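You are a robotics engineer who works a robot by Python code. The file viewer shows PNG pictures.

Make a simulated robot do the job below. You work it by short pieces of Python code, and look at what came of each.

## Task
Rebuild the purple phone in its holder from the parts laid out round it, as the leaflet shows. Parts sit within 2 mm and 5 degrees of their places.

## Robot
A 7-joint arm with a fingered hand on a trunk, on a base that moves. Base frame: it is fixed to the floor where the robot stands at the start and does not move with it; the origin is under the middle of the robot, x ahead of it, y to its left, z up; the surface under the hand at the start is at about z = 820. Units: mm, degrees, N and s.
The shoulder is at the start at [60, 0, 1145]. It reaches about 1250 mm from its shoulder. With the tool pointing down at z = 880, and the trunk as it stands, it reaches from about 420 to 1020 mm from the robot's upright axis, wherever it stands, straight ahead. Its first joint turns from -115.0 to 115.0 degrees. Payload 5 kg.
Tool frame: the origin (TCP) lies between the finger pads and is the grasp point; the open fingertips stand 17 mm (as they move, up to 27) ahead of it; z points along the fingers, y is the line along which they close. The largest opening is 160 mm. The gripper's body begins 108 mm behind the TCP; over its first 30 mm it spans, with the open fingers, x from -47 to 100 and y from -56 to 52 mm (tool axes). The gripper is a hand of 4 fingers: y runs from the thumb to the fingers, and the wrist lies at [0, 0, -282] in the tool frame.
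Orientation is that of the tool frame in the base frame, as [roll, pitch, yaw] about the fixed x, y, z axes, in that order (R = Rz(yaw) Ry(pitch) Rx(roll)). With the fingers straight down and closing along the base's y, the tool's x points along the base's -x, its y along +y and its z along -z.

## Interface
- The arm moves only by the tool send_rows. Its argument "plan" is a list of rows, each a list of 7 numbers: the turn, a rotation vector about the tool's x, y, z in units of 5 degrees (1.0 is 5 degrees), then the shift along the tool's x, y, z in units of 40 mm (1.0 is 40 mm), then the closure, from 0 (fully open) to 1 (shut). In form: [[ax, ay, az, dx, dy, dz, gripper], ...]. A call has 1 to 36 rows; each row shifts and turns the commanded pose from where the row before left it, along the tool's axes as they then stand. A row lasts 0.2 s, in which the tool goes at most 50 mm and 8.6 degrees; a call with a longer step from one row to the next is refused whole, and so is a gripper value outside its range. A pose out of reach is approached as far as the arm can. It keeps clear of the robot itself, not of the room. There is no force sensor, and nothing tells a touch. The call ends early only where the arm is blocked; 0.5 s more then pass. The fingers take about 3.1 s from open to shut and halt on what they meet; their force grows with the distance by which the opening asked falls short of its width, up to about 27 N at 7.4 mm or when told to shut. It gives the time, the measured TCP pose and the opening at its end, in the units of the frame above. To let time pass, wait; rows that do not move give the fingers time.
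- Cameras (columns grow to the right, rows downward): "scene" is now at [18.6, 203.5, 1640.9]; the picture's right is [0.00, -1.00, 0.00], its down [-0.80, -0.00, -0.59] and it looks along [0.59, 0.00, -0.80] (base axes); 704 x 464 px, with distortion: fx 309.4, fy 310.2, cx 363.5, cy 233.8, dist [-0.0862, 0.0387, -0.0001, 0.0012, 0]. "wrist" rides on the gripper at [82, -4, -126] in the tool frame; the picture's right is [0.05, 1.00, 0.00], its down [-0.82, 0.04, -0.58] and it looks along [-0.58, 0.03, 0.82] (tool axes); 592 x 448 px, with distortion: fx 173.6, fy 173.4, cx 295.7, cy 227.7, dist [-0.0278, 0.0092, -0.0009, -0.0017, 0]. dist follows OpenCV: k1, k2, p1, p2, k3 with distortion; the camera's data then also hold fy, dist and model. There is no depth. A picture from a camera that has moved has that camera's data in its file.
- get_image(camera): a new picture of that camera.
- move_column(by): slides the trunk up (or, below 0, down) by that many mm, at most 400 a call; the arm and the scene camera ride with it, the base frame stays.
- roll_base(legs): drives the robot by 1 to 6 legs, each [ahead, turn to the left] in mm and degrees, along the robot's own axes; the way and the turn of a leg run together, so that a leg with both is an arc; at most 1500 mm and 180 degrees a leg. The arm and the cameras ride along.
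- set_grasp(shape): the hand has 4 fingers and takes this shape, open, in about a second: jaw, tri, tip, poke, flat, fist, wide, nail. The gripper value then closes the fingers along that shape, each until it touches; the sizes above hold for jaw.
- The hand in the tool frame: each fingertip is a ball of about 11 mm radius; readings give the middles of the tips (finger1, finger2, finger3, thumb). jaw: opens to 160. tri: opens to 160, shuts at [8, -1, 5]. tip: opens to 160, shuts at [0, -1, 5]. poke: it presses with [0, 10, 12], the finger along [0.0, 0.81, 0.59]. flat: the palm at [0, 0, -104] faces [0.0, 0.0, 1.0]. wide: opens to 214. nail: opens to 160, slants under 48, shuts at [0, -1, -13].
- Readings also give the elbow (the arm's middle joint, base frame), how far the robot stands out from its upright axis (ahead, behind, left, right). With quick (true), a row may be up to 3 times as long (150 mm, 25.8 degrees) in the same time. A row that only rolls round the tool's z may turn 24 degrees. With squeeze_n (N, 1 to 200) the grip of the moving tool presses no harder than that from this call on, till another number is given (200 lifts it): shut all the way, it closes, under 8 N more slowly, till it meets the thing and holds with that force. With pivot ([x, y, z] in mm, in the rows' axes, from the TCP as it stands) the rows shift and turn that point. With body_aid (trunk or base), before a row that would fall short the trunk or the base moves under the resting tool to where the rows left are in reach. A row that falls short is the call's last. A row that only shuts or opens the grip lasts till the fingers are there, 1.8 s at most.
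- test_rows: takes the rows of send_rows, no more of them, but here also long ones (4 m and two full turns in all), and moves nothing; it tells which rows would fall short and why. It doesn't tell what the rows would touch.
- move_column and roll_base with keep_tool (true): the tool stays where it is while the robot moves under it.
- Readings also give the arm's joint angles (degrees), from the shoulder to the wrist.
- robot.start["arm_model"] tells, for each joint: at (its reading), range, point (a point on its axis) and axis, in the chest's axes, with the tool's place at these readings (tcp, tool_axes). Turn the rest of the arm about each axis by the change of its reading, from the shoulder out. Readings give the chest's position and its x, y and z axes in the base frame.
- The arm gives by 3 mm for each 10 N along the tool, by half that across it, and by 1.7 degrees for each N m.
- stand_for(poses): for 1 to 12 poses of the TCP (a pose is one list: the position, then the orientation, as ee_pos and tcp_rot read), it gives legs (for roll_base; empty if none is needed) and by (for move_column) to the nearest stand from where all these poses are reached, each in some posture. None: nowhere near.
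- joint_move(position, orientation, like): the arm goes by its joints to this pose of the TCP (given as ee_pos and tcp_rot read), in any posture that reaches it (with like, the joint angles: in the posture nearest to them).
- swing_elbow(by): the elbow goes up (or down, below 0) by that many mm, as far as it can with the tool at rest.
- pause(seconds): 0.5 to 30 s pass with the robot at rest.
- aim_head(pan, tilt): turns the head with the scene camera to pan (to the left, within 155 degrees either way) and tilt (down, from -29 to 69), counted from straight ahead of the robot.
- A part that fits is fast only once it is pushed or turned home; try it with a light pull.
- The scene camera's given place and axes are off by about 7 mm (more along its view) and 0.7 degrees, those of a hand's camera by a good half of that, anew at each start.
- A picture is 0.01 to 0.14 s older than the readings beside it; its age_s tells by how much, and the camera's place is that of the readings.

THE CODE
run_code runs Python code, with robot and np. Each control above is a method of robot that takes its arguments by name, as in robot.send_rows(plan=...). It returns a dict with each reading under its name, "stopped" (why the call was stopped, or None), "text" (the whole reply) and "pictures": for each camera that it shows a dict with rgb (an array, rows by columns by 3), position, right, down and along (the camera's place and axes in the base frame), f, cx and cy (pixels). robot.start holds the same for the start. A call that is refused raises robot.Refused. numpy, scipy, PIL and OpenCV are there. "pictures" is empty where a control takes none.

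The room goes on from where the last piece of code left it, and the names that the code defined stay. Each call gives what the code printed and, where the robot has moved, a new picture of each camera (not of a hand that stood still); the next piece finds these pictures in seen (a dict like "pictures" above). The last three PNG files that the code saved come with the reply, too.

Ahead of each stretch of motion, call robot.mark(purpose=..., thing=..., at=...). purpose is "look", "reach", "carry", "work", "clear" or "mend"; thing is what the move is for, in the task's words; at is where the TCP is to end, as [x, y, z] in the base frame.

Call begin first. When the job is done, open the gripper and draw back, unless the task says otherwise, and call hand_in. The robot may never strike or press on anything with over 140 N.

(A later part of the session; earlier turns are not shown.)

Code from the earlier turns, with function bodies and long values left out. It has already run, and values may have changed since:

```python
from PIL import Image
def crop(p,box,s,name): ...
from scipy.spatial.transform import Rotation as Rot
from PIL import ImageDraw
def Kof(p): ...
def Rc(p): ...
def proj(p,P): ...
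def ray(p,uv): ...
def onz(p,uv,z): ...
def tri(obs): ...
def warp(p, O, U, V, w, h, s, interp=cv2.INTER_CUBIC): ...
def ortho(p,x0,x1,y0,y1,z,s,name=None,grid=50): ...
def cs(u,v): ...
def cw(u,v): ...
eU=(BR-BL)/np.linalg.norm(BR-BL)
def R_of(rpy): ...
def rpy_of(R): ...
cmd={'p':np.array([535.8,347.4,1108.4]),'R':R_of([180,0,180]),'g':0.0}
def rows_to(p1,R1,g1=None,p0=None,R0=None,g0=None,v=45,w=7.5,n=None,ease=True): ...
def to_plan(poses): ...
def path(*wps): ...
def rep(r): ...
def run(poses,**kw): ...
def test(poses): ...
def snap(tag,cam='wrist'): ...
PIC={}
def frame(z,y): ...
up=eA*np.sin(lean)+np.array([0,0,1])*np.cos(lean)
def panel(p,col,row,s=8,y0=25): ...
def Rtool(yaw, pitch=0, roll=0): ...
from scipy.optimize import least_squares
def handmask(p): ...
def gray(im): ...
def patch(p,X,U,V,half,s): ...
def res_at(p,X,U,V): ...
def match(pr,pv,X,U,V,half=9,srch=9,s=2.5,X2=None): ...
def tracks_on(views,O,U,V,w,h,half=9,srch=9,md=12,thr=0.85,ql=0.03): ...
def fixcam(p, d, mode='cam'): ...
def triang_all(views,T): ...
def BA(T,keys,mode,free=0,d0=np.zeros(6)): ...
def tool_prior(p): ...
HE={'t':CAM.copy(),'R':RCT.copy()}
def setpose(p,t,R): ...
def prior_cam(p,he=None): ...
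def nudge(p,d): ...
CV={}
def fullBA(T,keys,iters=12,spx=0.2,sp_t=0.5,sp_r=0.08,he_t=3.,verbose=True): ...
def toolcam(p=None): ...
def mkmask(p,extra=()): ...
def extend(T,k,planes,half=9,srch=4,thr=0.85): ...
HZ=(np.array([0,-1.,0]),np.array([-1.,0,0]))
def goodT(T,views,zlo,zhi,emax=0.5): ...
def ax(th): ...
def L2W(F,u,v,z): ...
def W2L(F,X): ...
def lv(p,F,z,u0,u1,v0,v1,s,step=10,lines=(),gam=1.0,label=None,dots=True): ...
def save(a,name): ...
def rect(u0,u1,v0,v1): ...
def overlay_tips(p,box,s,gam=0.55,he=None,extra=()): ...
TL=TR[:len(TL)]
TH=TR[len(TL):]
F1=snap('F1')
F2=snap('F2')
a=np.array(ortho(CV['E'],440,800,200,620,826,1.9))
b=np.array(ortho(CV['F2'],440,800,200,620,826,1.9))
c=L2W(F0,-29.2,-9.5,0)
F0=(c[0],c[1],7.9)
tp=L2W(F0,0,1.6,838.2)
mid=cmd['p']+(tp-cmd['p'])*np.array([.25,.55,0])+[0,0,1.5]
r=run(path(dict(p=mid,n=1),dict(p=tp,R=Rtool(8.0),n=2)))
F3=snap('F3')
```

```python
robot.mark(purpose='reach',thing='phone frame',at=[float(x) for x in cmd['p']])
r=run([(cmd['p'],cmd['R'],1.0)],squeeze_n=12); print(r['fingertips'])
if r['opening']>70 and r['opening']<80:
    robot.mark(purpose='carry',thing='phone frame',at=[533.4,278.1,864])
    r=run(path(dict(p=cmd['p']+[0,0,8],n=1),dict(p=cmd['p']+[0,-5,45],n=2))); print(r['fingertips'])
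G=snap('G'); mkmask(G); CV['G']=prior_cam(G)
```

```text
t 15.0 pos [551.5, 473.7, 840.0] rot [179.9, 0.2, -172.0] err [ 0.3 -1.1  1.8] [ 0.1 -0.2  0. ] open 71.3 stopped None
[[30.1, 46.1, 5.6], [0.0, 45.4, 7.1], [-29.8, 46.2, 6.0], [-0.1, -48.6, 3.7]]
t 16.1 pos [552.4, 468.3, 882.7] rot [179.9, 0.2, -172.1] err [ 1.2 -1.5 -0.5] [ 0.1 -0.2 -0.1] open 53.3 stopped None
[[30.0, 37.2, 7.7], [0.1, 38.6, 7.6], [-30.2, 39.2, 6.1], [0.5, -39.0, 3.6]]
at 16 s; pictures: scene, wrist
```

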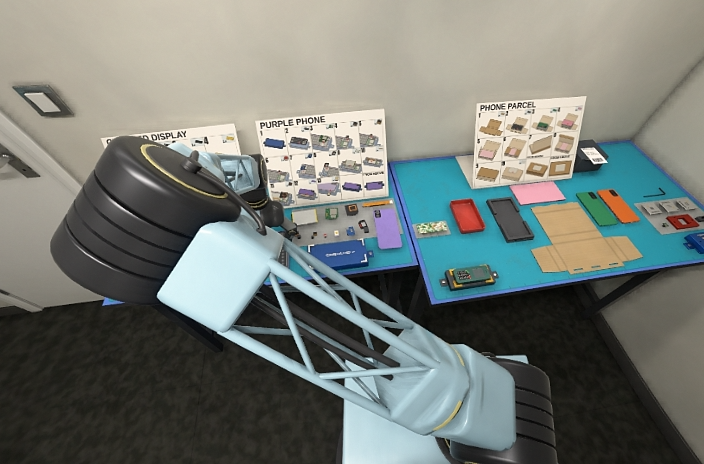

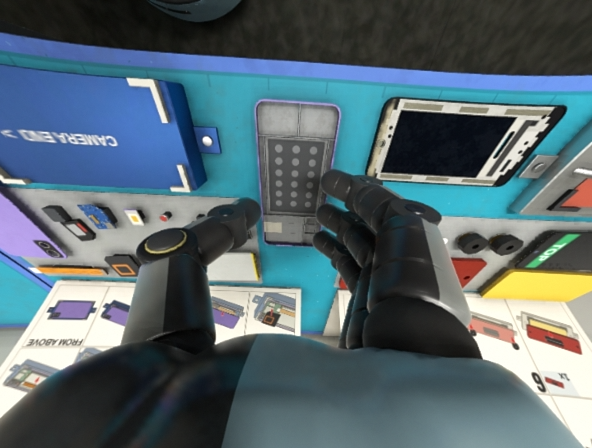

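```python
print(robot.get_image(camera='wrist').keys())
G=snap('G'); mkmask(G); CV['G']=prior_cam(G)
for k in ('F1','F3','G'):
    print(k,extend(TL,k,[(eU,-up)]*len(TL),half=11))
def notframe(X): return not(430<X[1]<535 and X[0]<680)
THs=[t for t in TH if notframe(t[0])]
for k in ('F1','F3','G'): print(k,extend(THs,k,[HZ]*len(THs),half=7))
VV={k:CV[k] for k in ('W0','D','E','F1','F3','G')}
T4=tracks_on(VV,[760,720,820.5],[0,-1,0],[-1,0,0],340,340,half=7,srch=3,md=9,ql=0.004); T4=[t for t in goodT(T4,VV,815,834,0.8) if notframe(t[0])]
T5=tracks_on(VV,[610,400,847],[0,-1,0],[-1,0,0],250,150,half=7,srch=3,md=7,ql=0.01); T5=goodT(T5,VV,842,853,0.8)
print(len(T4),len(T5))
KEYS=['W0','A','B','C','D','E','F1','F3','G']
he,cams,TR=fullBA(TL+THs+T4+T5,KEYS,he_t=1.0); HE.update(he); CV.update(cams); TL=TR[:len(TL)]; TH=TR[len(TL):]
im=ortho(CV['G'],420,800,200,720,822,3); d=ImageDraw.Draw(im)
for X,o in TH:
    u=((720-X[1])*3,(800-X[0])*3); d.ellipse([u[0]-2,u[1]-2,u[0]+2,u[1]+2],fill='red'); d.text((u[0]+3,u[1]),'%.1f'%X[2],fill='yellow' if len(o)>3 else 'red')
im.save('a.png')
save(lv('G',F0,829.7,-90,90,-70,70,7,lines=[rect(-81.8,81.8,-38,38)]),'b.png')
```

```text
dict_keys(['stopped', 'text', 'taken', 'pictures'])
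F1 17
F3 11
G 29
F1 15
F3 20
G 30
53 14
he [  79.16    1.74 -125.94] [ 0.16 -0.6  -0.37] sd [0.06 0.12 0.06 0.48 0.97 0.51]
{'W0': 0.12, 'A': 0.04, 'B': 0.05, 'C': 0.06, 'D': 0.06, 'E': 0.09, 'F1': 0.08, 'F3': 0.13, 'G': 0.07}
W0 [ 0.02 -0.02 -0.01  0.5   0.21 -0.49]
A [-0.01 -0.    0.01  0.27 -0.35 -0.06]
B [-0.01 -0.01 -0.01 -0.59 -0.12  0.29]
C [ 0.02  0.04 -0.02  0.34 -0.   -0.31]
D [-0.03 -0.01 -0.01  0.31 -0.72  0.39]
E [ 0.01 -0.    0.02 -1.    0.48  0.35]
F1 [ 0.01 -0.01  0.06 -0.08 -0.5  -0.41]
F3 [ 0.02 -0.05 -0.08  0.46  0.39 -0.4 ]
G [-0.03  0.04  0.04 -0.21  0.62  0.63]
at 18 s; pictures: a.png, b.png
```

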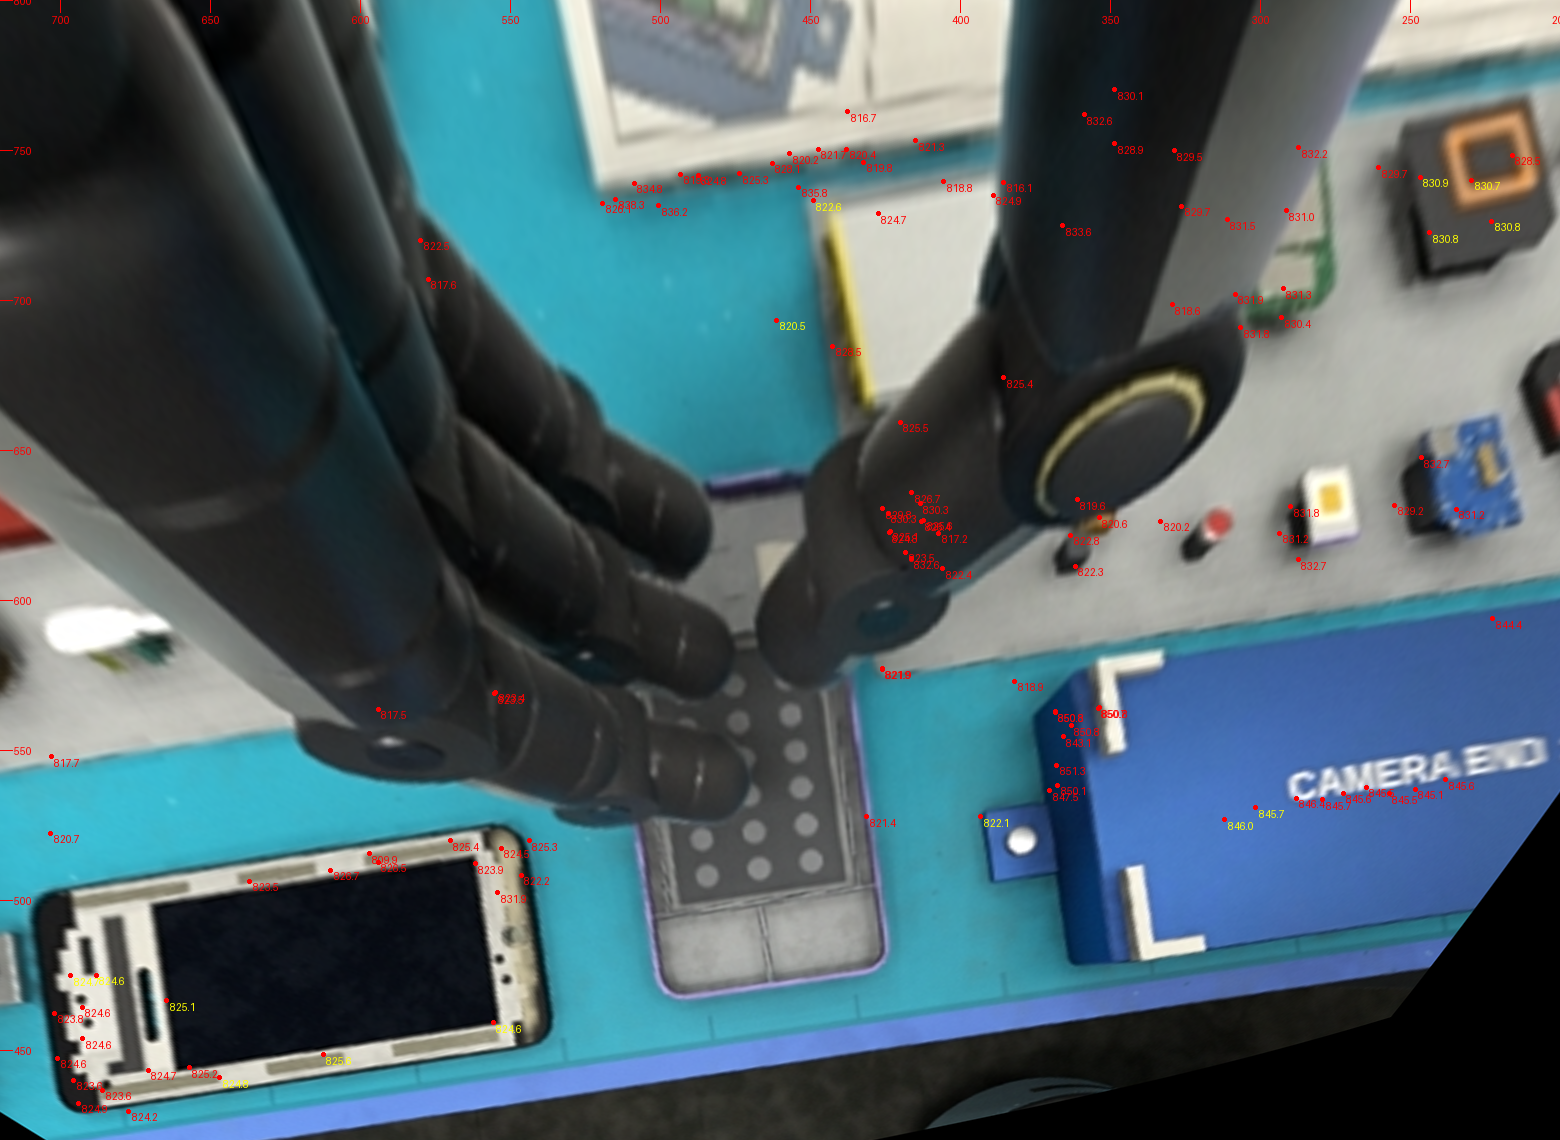

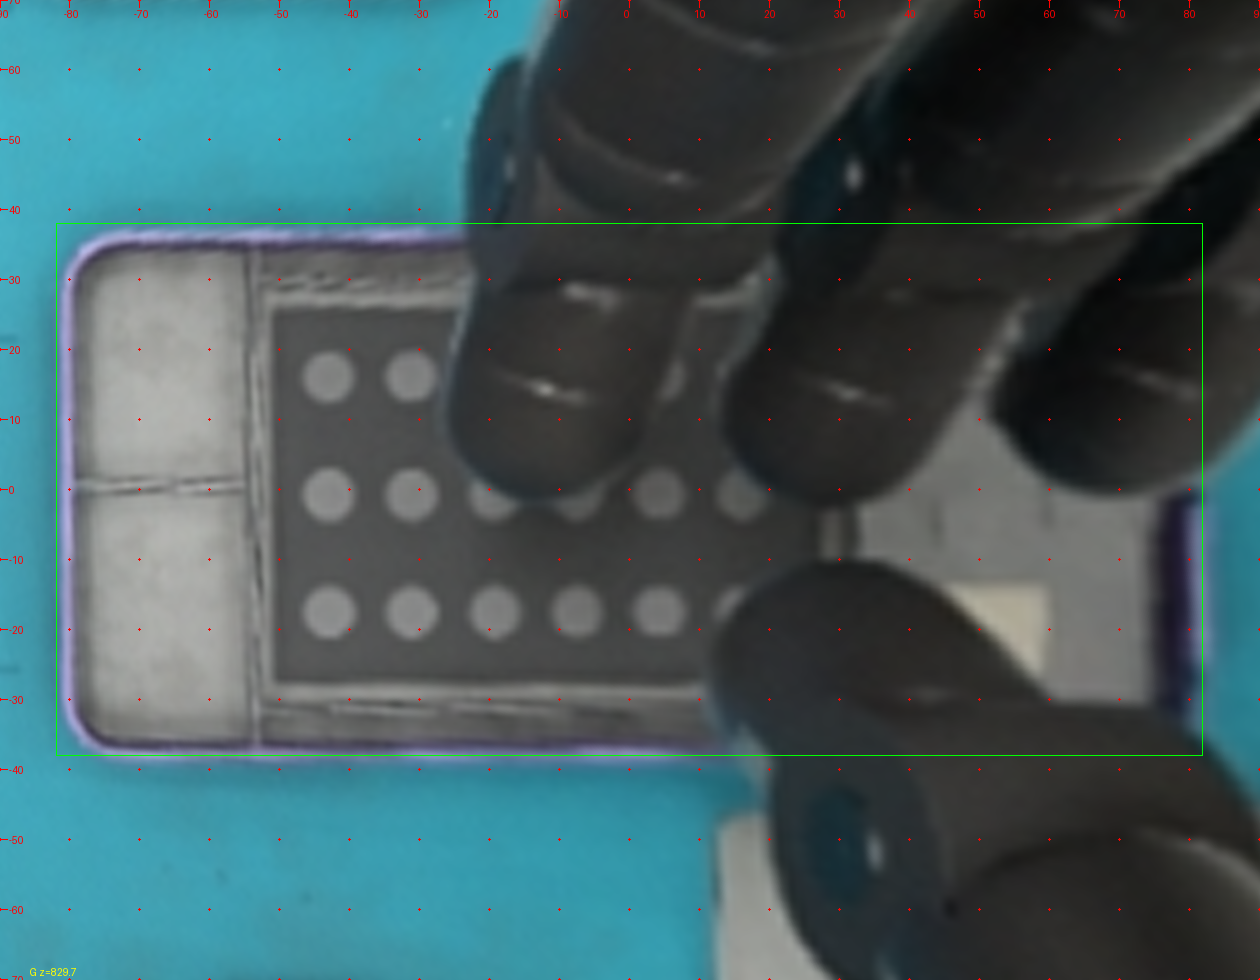

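```python
c=L2W(F0,1.3,-0.6,0); F0=(c[0],c[1],7.9)
tp=L2W(F0,0,1.0,834.8)
robot.mark(purpose='mend',thing='phone frame',at=[float(x) for x in tp])
r=run([(cmd['p'],cmd['R'],0.46)]+path(dict(p=tp+[0,0,12],R=Rtool(8.0),g=0.46,n=3),dict(p=tp,n=3))[0:0])
r=run(path(dict(p=tp+[0,0,12],R=Rtool(8.0),g=0.46,n=3),dict(p=tp,n=2))); print(r['fingertips'])
F4=snap('F4'); mkmask(F4); CV['F4']=prior_cam(F4); print(tool_prior(F4)[0])
save(lv('F4',F0,829.7,-90,90,-70,70,7,lines=[rect(-81.8,81.8,-38,38)]),'a.png')
```

```text
t 19.6 pos [552.3, 468.3, 882.6] rot [179.9, 0.1, -172.1] err [ 1.1 -1.5 -0.6] [ 0.1 -0.1 -0.1] open 85.5 stopped None
t 21.3 pos [552.6, 472.4, 836.7] rot [179.5, 0.2, -172.2] err [-0.1 -1.4  1.9] [ 0.5 -0.1 -0.2] open 85.9 stopped None
[[30.0, 53.7, 6.0], [0.6, 54.6, 5.6], [-29.9, 52.8, 6.8], [0.0, -55.6, 4.7]]
[552.72205135 472.89363087 837.75644595]
at 21 s; pictures: scene, wrist, a.png
```

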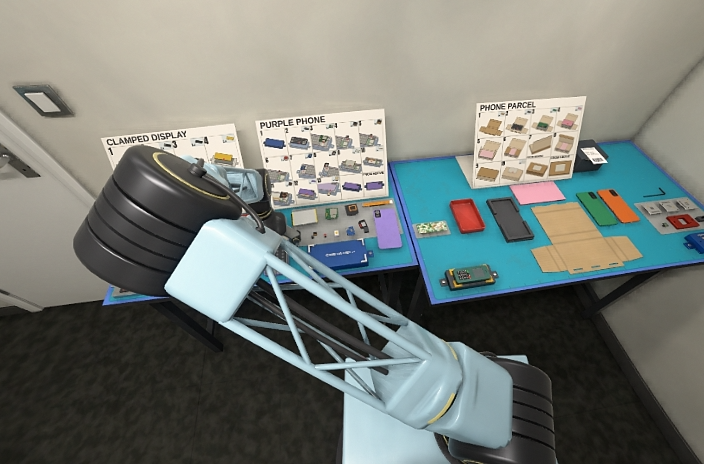

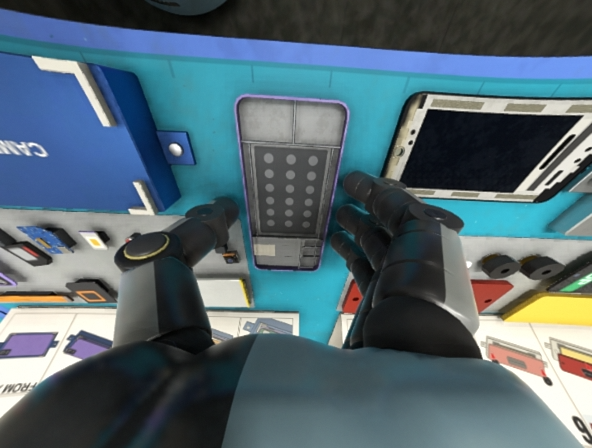

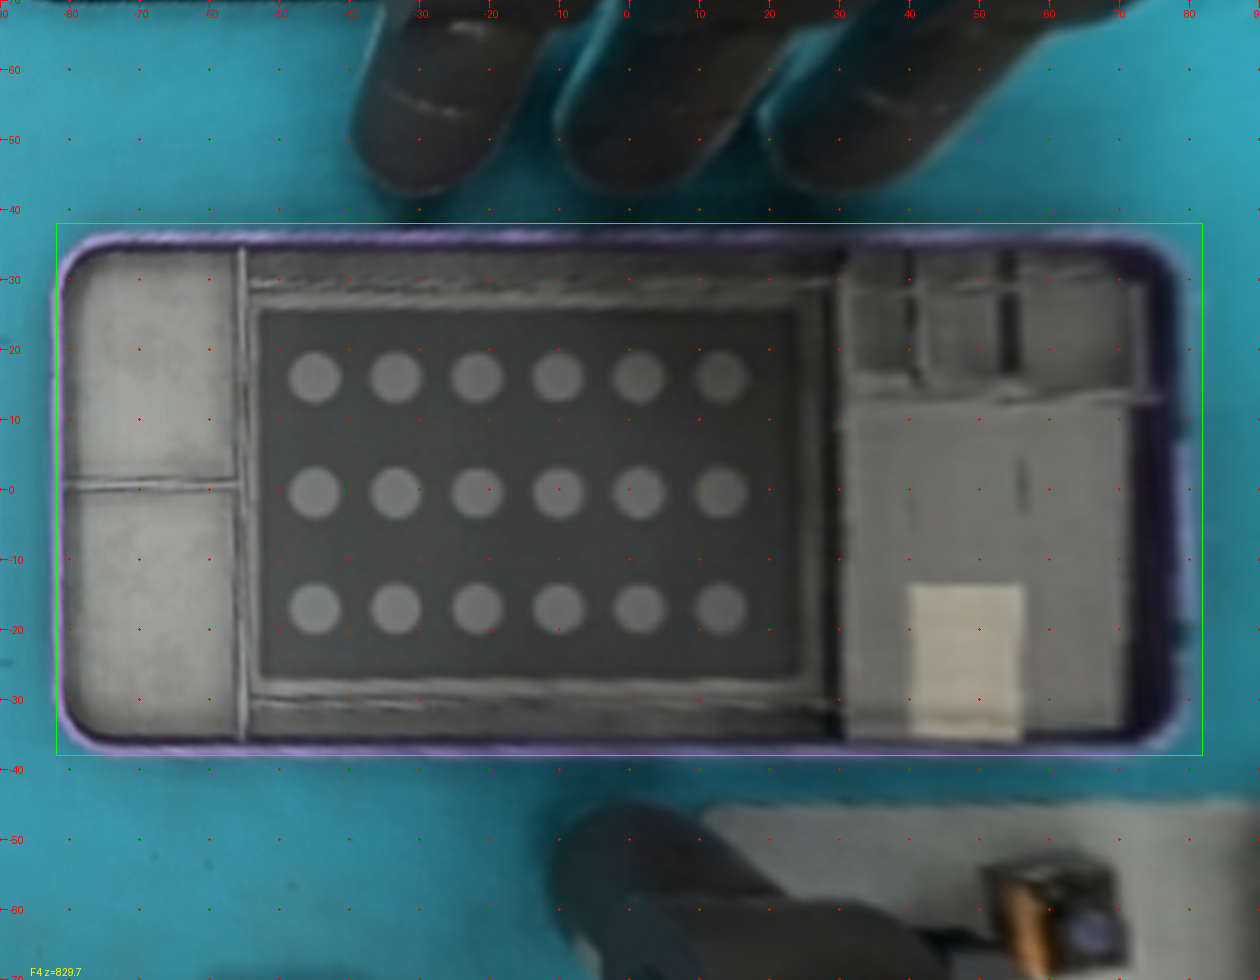

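```python
r=run([(cmd['p'],cmd['R'],1.0)],squeeze_n=9); print(r['fingertips'])
robot.mark(purpose='carry',thing='phone frame',at=[533.4,278.1,863])
r=run(path(dict(p=cmd['p']+[0,0,8],n=2),dict(p=cmd['p']+[0,0,18],n=1))); print(r['fingertips'])
G=snap('G2'); mkmask(G); CV['G2']=prior_cam(G)
```

```text
t 22.0 pos [552.4, 473.0, 838.7] rot [179.4, 0.2, -172.1] err [-0.3 -0.8  3.9] [ 0.6 -0.1 -0.1] open 79.3 stopped None
[[29.2, 51.0, 6.0], [0.0, 50.8, 6.2], [-30.0, 49.0, 6.4], [0.5, -52.7, 3.8]]
t 23.2 pos [552.6, 473.0, 852.5] rot [-180.0, 0.0, -172.1] err [-0.1 -0.8 -0.3] [-0.  -0.  -0.1] open 60.8 stopped None
[[29.5, 42.2, 5.9], [0.7, 41.1, 6.4], [-30.3, 41.1, 6.2], [0.0, -43.4, 3.9]]
at 24 s; pictures: scene, wrist
```

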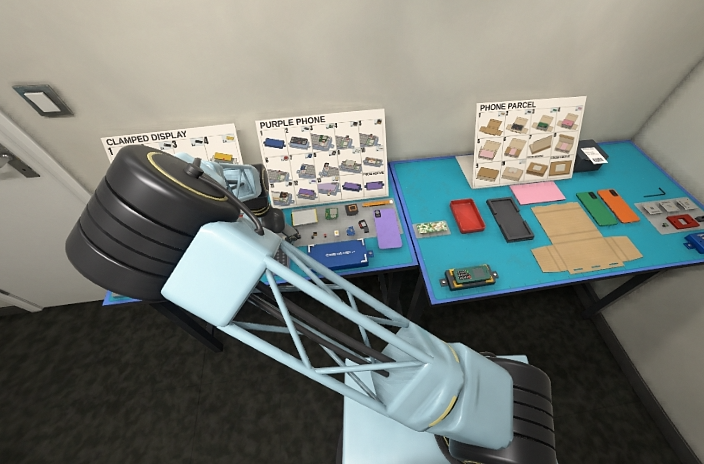

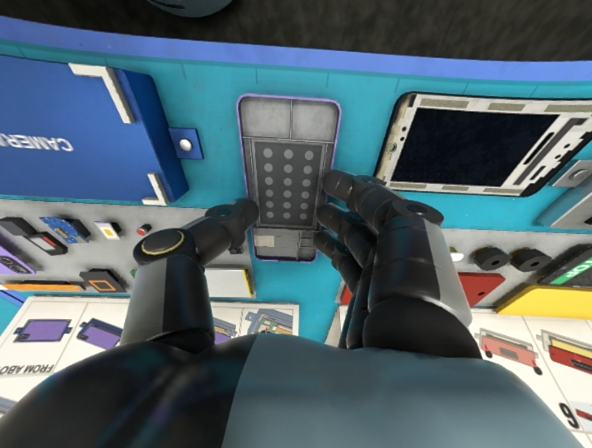

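```python
save(lv('G2',F0,829.7,-90,90,-70,70,5,lines=[rect(-81.8,81.8,-38,38)]),'b.png')
tp=L2W(F0,0,0.9,836.0)
robot.mark(purpose='mend',thing='phone frame',at=[float(x) for x in tp])
Rg=Rtool(8.0,0,0.5)
r=run([(cmd['p'],cmd['R'],0.485)],squeeze_n=14)
r=run(path(dict(p=tp+[0,0,4],R=Rg,n=2),dict(p=tp,n=1))); print(r['fingertips'])
F5=snap('F5'); mkmask(F5); CV['F5']=prior_cam(F5); print(tool_prior(F5)[0])
r=run([(cmd['p'],cmd['R'],1.0)]); print(r['fingertips'])
F6=snap('F6'); mkmask(F6); CV['F6']=prior_cam(F6); print(tool_prior(F6)[0])
save(lv('F6',F0,829.7,-90,90,-70,70,7,lines=[rect(-81.8,81.8,-38,38)]),'a.png')
```

```text
t 25.0 pos [552.5, 473.0, 852.4] rot [-180.0, 0.0, -172.1] err [-0.2 -0.8 -0.4] [-0.  -0.  -0.1] open 80.8 stopped None
t 26.0 pos [553.4, 473.3, 837.0] rot [179.4, 0.1, -172.1] err [ 0.7 -0.4  1. ] [ 0.1 -0.1 -0.1] open 80.8 stopped None
[[31.2, 51.3, 6.0], [-1.0, 50.9, 5.8], [-30.2, 50.8, 5.9], [0.3, -52.8, 4.3]]
[553.47840229 473.62049481 838.2530843 ]
t 26.7 pos [553.2, 473.1, 837.1] rot [179.5, 0.2, -172.1] err [ 0.5 -0.6  1.1] [ 0.  -0.2 -0.1] open 74.1 stopped None
[[30.3, 46.7, 5.9], [0.8, 46.9, 5.7], [-30.1, 45.9, 6.2], [-0.5, -50.5, 3.9]]
[553.30932217 473.46625463 838.3647298 ]
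at 27 s; pictures: scene, wrist, b.png, a.png
```

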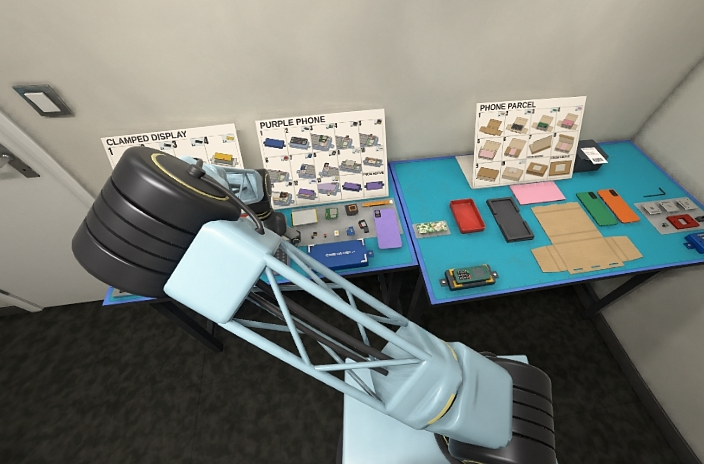

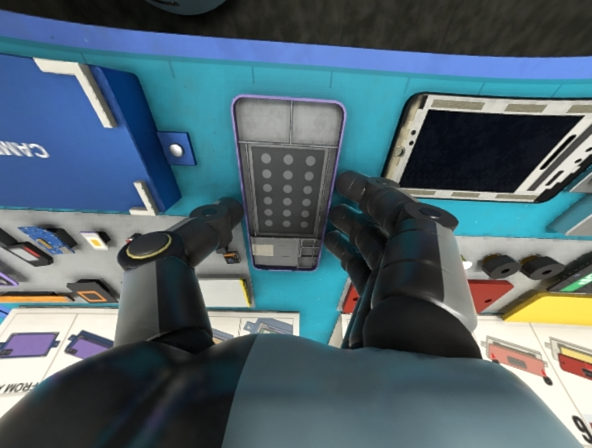

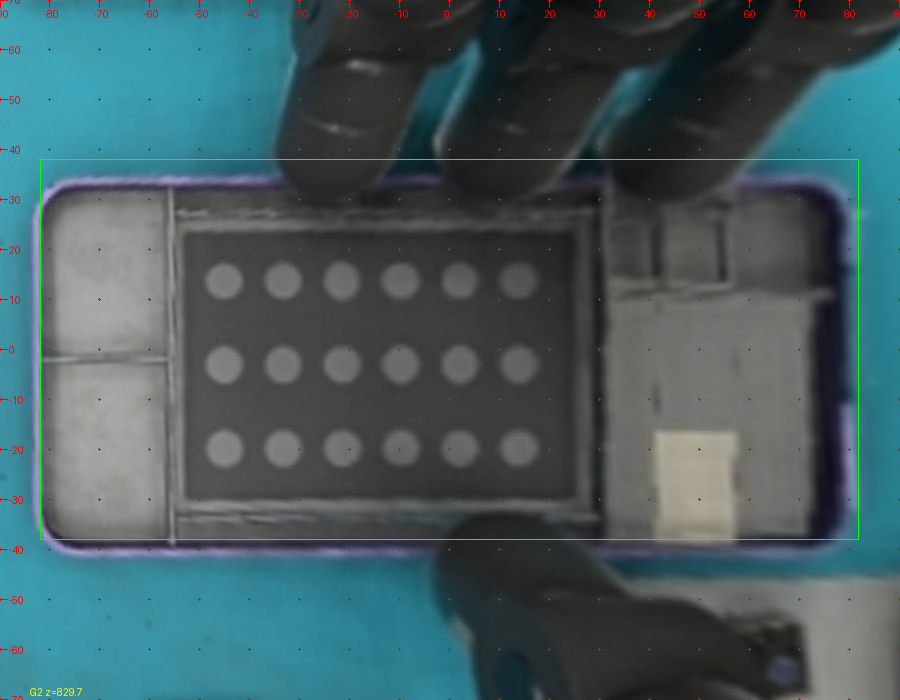

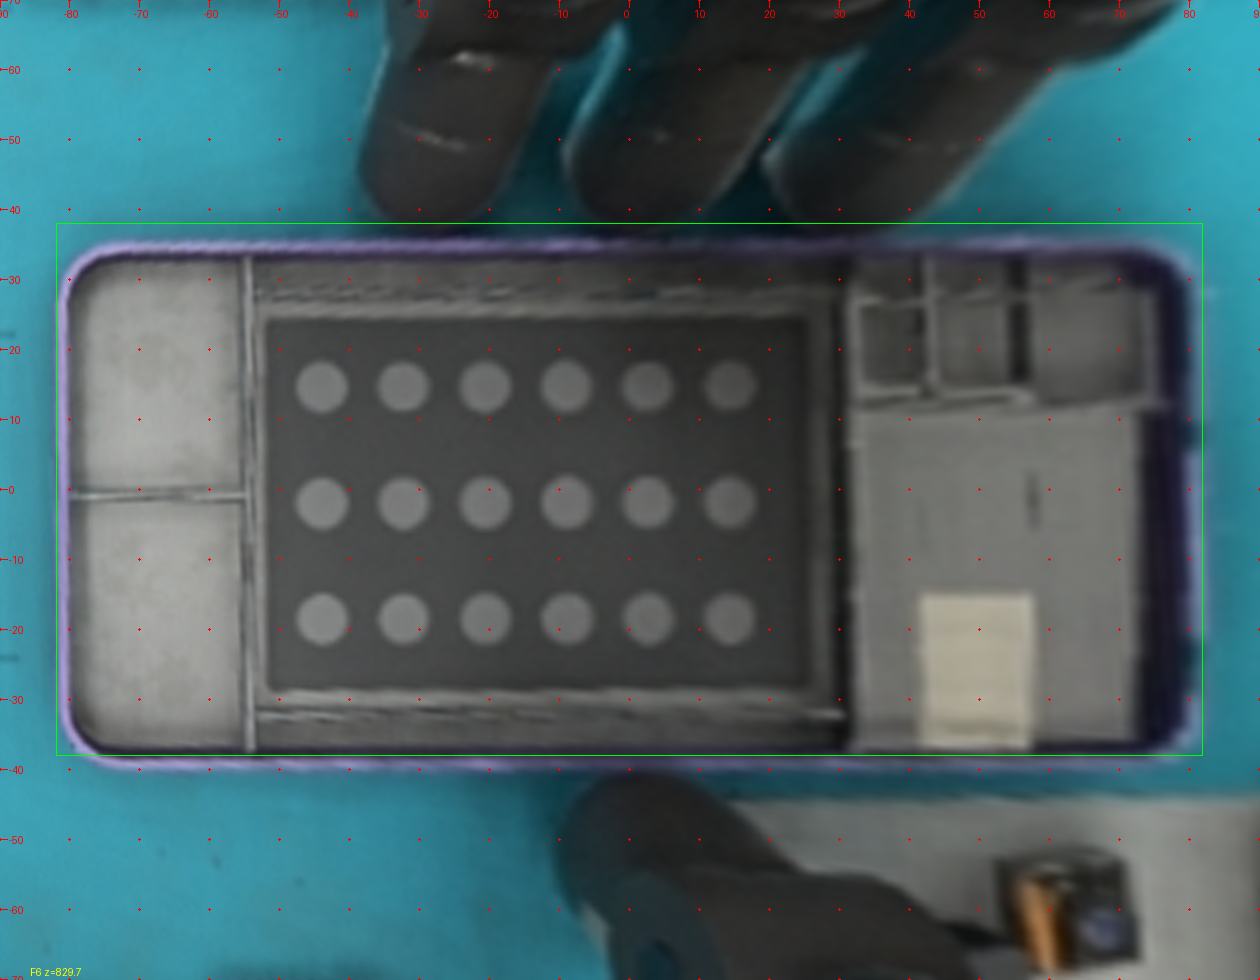

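```python
MAP=[(X,o,(eU,-up),11) for X,o in TL]+[(X,o,HZ,7) for X,o in TH if len(o)>=3 and notframe(X)]
def locate(k,MAPX=None,srch=3.5,thr=0.85,verbose=True,skip=None,prior_w=1.0):
    p=PIC[k]; c=c0=prior_cam(p)
    for rnd in range(2):
        Xs,us=[],[]
        for X,o,(U,V),half in (MAPX or MAP):
            if skip and skip(X): continue
            u=proj(c,X)
            if not(5<u[0]<587 and 5<u[1]<440) or handmask(p)[int(u[1]),int(u[0])]==0: continue
            rr=res_at(c,X,U,V)
            if rr<0.3: continue
            d0=(c['position']-X)/np.linalg.norm(c['position']-X)
            ref=max(o,key=lambda kk:min(res_at(CV[kk],X,U,V),1.2*rr)/rr+1.5*d0@(CV[kk]['position']-X)/np.linalg.norm(CV[kk]['position']-X))
            if ref==k: continue
            Xr=CV[ref]['position']+ray(CV[ref],o[ref])[0]*np.linalg.norm(X-CV[ref]['position'])
            m=match(CV[ref],c,Xr,U,V,half,srch if rnd==0 else 2,X2=X)
            if m is not None and m[1]>thr: Xs.append(X); us.append(m[0])
        Xs=np.array(Xs).reshape(-1,3); us=np.array(us).reshape(-1,2)
        f=lambda d: np.r_[((proj(nudge(c0,d),Xs)-us)/0.2).ravel(),d[:3]/0.08*prior_w,d[3:]/0.6*prior_w]
        s=least_squares(f,np.zeros(6),loss='soft_l1'); c=nudge(c0,s.x)
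    e=np.linalg.norm(proj(c,Xs)-us,axis=1); CV[k]=c
    t,R=tool_of(k); sd=np.sqrt(np.diag(np.linalg.inv(s.jac.T@s.jac)))
    if verbose: print(k,'n',len(Xs),'med',np.round(np.median(e),2) if len(e) else None,'corr',np.round(s.x,2),'sd',np.round(sd[3:],2),'tcp',np.round(t,2),'vs cmd',np.round(t-p['cmd'][0],2),np.round(np.degrees(Rot.from_matrix(R@p['cmd'][1].T).as_rotvec()),2))
    return Xs,us
def tool_of(k):
    c=CV[k]; R=Rc(c).T@HE['R'].T; return c['position']-R@HE['t'],R
for k in ('F1','F3','F4','F5','F6','G2'): locate(k)
```

```text
F1 n 19 med 0.11 corr [-0.05  0.03  0.06  0.01 -0.44 -0.53] sd [0.14 0.26 0.27] tcp [578.65 486.58 839.  ] vs cmd [-0.15 -0.72  0.  ] [-0.11 -0.   -0.19]
F3 n 30 med 0.13 corr [-0.02 -0.   -0.09  0.55  0.58 -0.28] sd [0.11 0.14 0.11] tcp [551.13 474.59 838.89] vs cmd [-0.09 -0.2   0.69] [ 0.24 -0.1  -0.13]
F4 n 37 med 0.13 corr [0.05 0.1  0.03 0.23 0.42 1.03] sd [0.08 0.13 0.08] tcp [552.73 473.47 838.67] vs cmd [ 0.06 -0.31  3.87] [ 0.58  0.05 -0.06]
F5 n 34 med 0.1 corr [ 0.   -0.03 -0.02 -0.9  -0.39  0.18] sd [0.08 0.12 0.07] tcp [552.64 473.2  838.47] vs cmd [-0.05 -0.48  2.47] [ 0.15 -0.11 -0.12]
F6 n 35 med 0.12 corr [ 0.03  0.   -0.02 -0.81 -0.59  0.2 ] sd [0.07 0.12 0.07] tcp [552.49 472.93 838.57] vs cmd [-0.2  -0.75  2.57] [ 0.11 -0.14 -0.11]
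G2 n 46 med 0.09 corr [ 0.02 -0.07  0.03  0.43  0.69 -0.69] sd [0.07 0.11 0.06] tcp [553.4  473.65 852.65] vs cmd [ 0.73 -0.13 -0.15] [ 0.07 -0.09 -0.08]
at 27 s; pictures: none, as the robot has not moved
```

```python
robot.mark(purpose='carry',thing='phone frame',at=[533.4,278.1,863])
r=run(path(dict(p=cmd['p']+[0,0,2.5],n=2)),squeeze_n=5); print(r['fingertips'])
G=snap('G3'); mkmask(G); locate('G3')
if 72<r['opening']<76:
    r=run(path(dict(p=cmd['p']+[0,0,5],n=2))); print(r['fingertips'])
    G=snap('G4'); mkmask(G); locate('G4')
    save(np.vstack([lv('G3',F0,829.7,-90,90,-50,50,6,lines=[rect(-81.8,81.8,-38,38)]),lv('G4',F0,829.7+tool_of('G4')[0][2]-838.6,-90,90,-50,50,6,lines=[rect(-81.8,81.8,-38,38)])]),'a.png')
```

```text
t 27.6 pos [553.4, 473.5, 837.4] rot [179.4, 0.2, -172.1] err [ 0.7 -0.2 -1.1] [ 0.1 -0.2 -0.1] open 70.6 stopped None
[[29.3, 45.7, 6.2], [0.1, 44.3, 6.4], [-30.2, 44.6, 7.0], [-0.6, -48.9, 4.7]]
G3 n 36 med 0.16 corr [-0.02  0.02  0.01 -0.77 -0.44  0.27] sd [0.08 0.13 0.07] tcp [552.69 473.36 838.91] vs cmd [-0.   -0.32  0.41] [ 0.14 -0.12 -0.06]
at 28 s; pictures: scene, wrist
```

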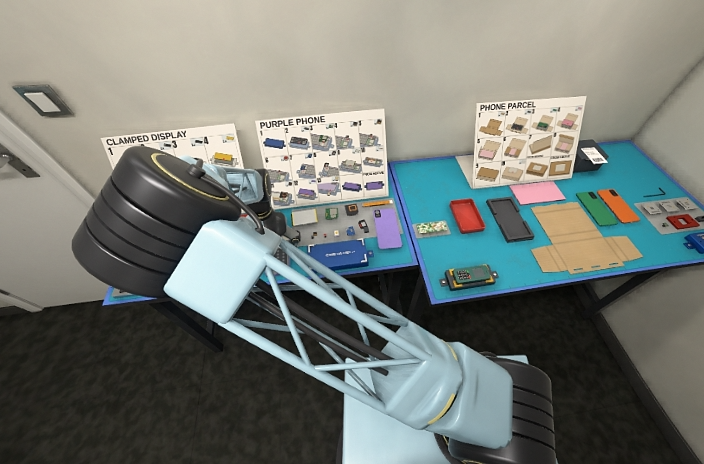

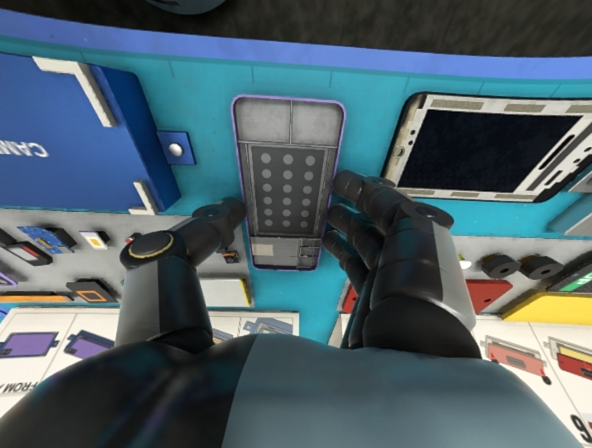

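```python
G=snap('G3b'); mkmask(G); locate('G3b')
save(np.vstack([lv('F6',F0,829.7,-50,50,20,60,14),lv('G3b',F0,829.7,-50,50,20,60,14)]),'a.png')
save(np.vstack([lv('F6',F0,829.7,-50,50,-65,-25,14),lv('G3b',F0,829.7,-50,50,-65,-25,14)]),'b.png')
U,V=ax(6.4); Fo=(579.4,485.9,6.4)
# side wall of the frame as seen in views C and D (its earlier place)
ims=[]
for k in ('C','D'):
    a=warp(CV[k],L2W(Fo,-20,-38,840),U,[0,0,-1],110,30,12); im=Image.fromarray(a); d=ImageDraw.Draw(im)
    for z in range(810,841,5): d.line([(0,(840-z)*12),(20,(840-z)*12)],fill='red'); d.text((22,(840-z)*12-5),str(z),fill='red')
    for u in range(-20,91,10): d.line([((u+20)*12,0),((u+20)*12,10)],fill='red'); d.text(((u+20)*12,12),str(u),fill='red')
    ims.append(np.array(im))
save((255*(np.vstack(ims)/255.)**0.6).astype(np.uint8),'c.png')
```

```text
G3b n 36 med 0.16 corr [-0.02  0.02  0.   -0.76 -0.43  0.27] sd [0.08 0.13 0.07] tcp [552.69 473.36 838.91] vs cmd [ 0.   -0.32  0.41] [ 0.14 -0.12 -0.06]
at 28 s; pictures: a.png, b.png, c.png
```

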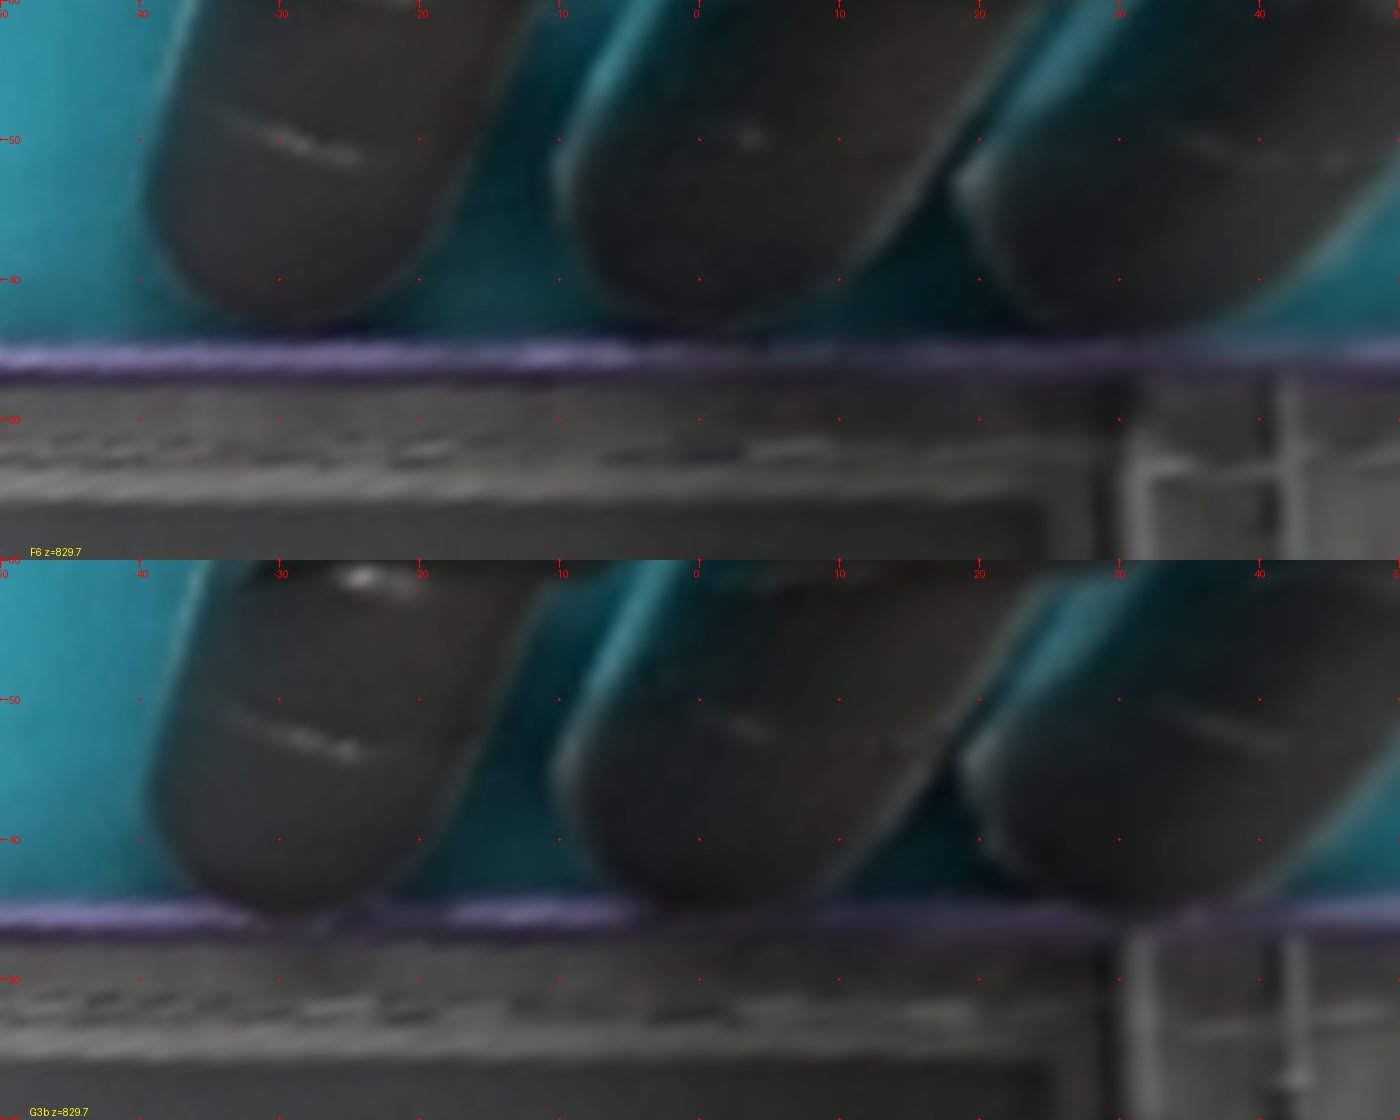

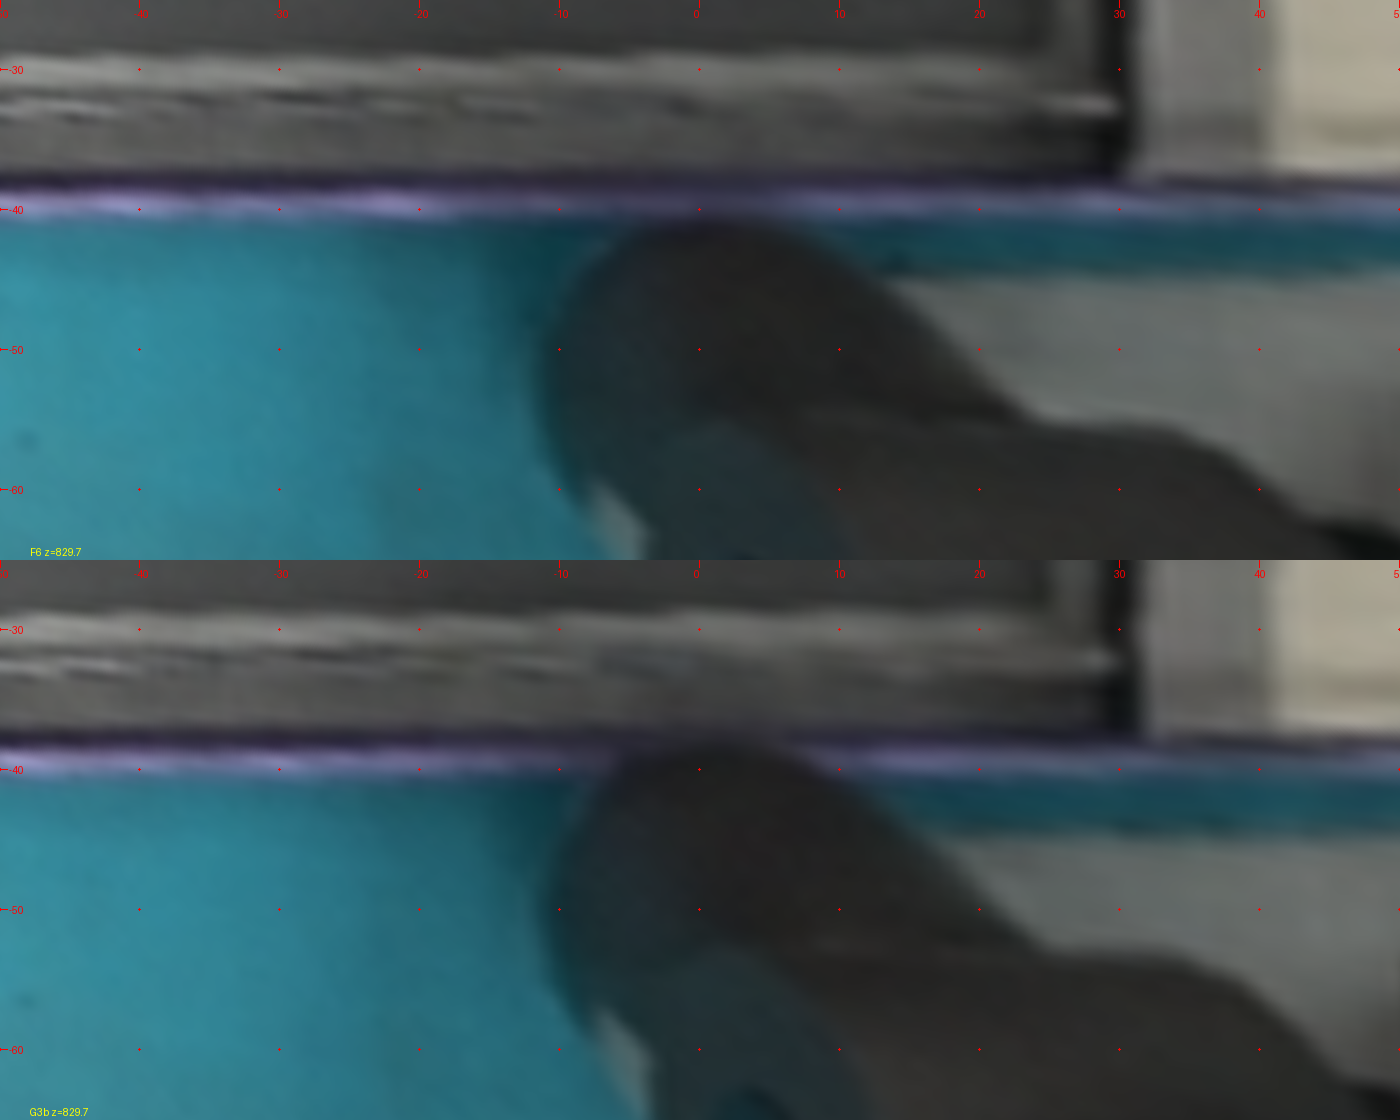

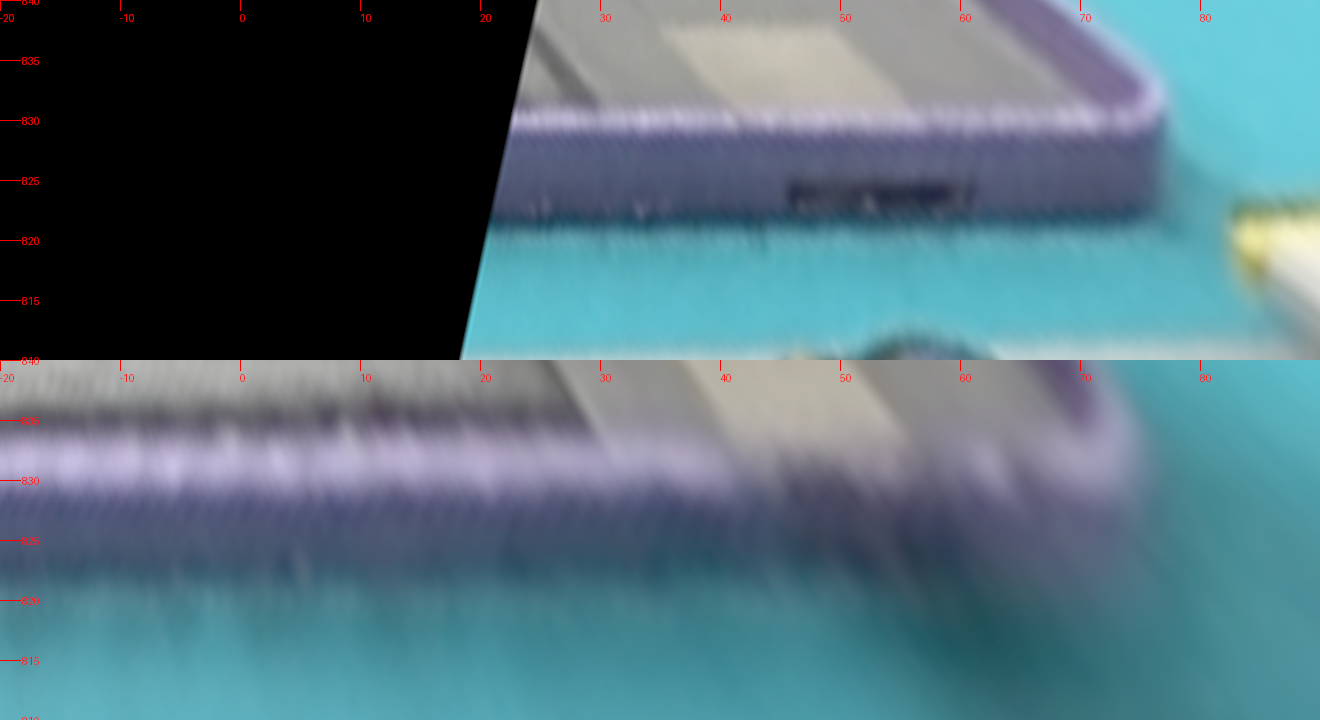

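```python
r=run(path(dict(p=cmd['p']+[0,0,4],n=4,ease=False))); print(r['fingertips'])
G=snap('G4'); mkmask(G); locate('G4')
save(np.vstack([lv('G3',F0,829.7,-90,90,-50,50,6,lines=[rect(-81.8,81.8,-38,38)]),lv('G4',F0,829.7,-90,90,-50,50,6,lines=[rect(-81.8,81.8,-38,38)])]),'a.png')
```

```text
t 28.9 pos [550.8, 472.0, 842.7] rot [179.6, 0.0, -172.1] err [-1.9 -1.7  0.2] [-0.1 -0.  -0.1] open 67.3 stopped None
[[29.2, 42.7, 6.2], [-0.6, 43.9, 6.7], [-30.1, 43.9, 6.8], [-0.1, -47.7, 4.3]]
G4 n 38 med 0.13 corr [ 0.1  -0.08  0.04  0.98  0.67 -0.55] sd [0.08 0.12 0.07] tcp [552.63 473.23 842.86] vs cmd [-0.06 -0.45  0.36] [-0.04 -0.14 -0.05]
at 29 s; pictures: scene, wrist, a.png
```

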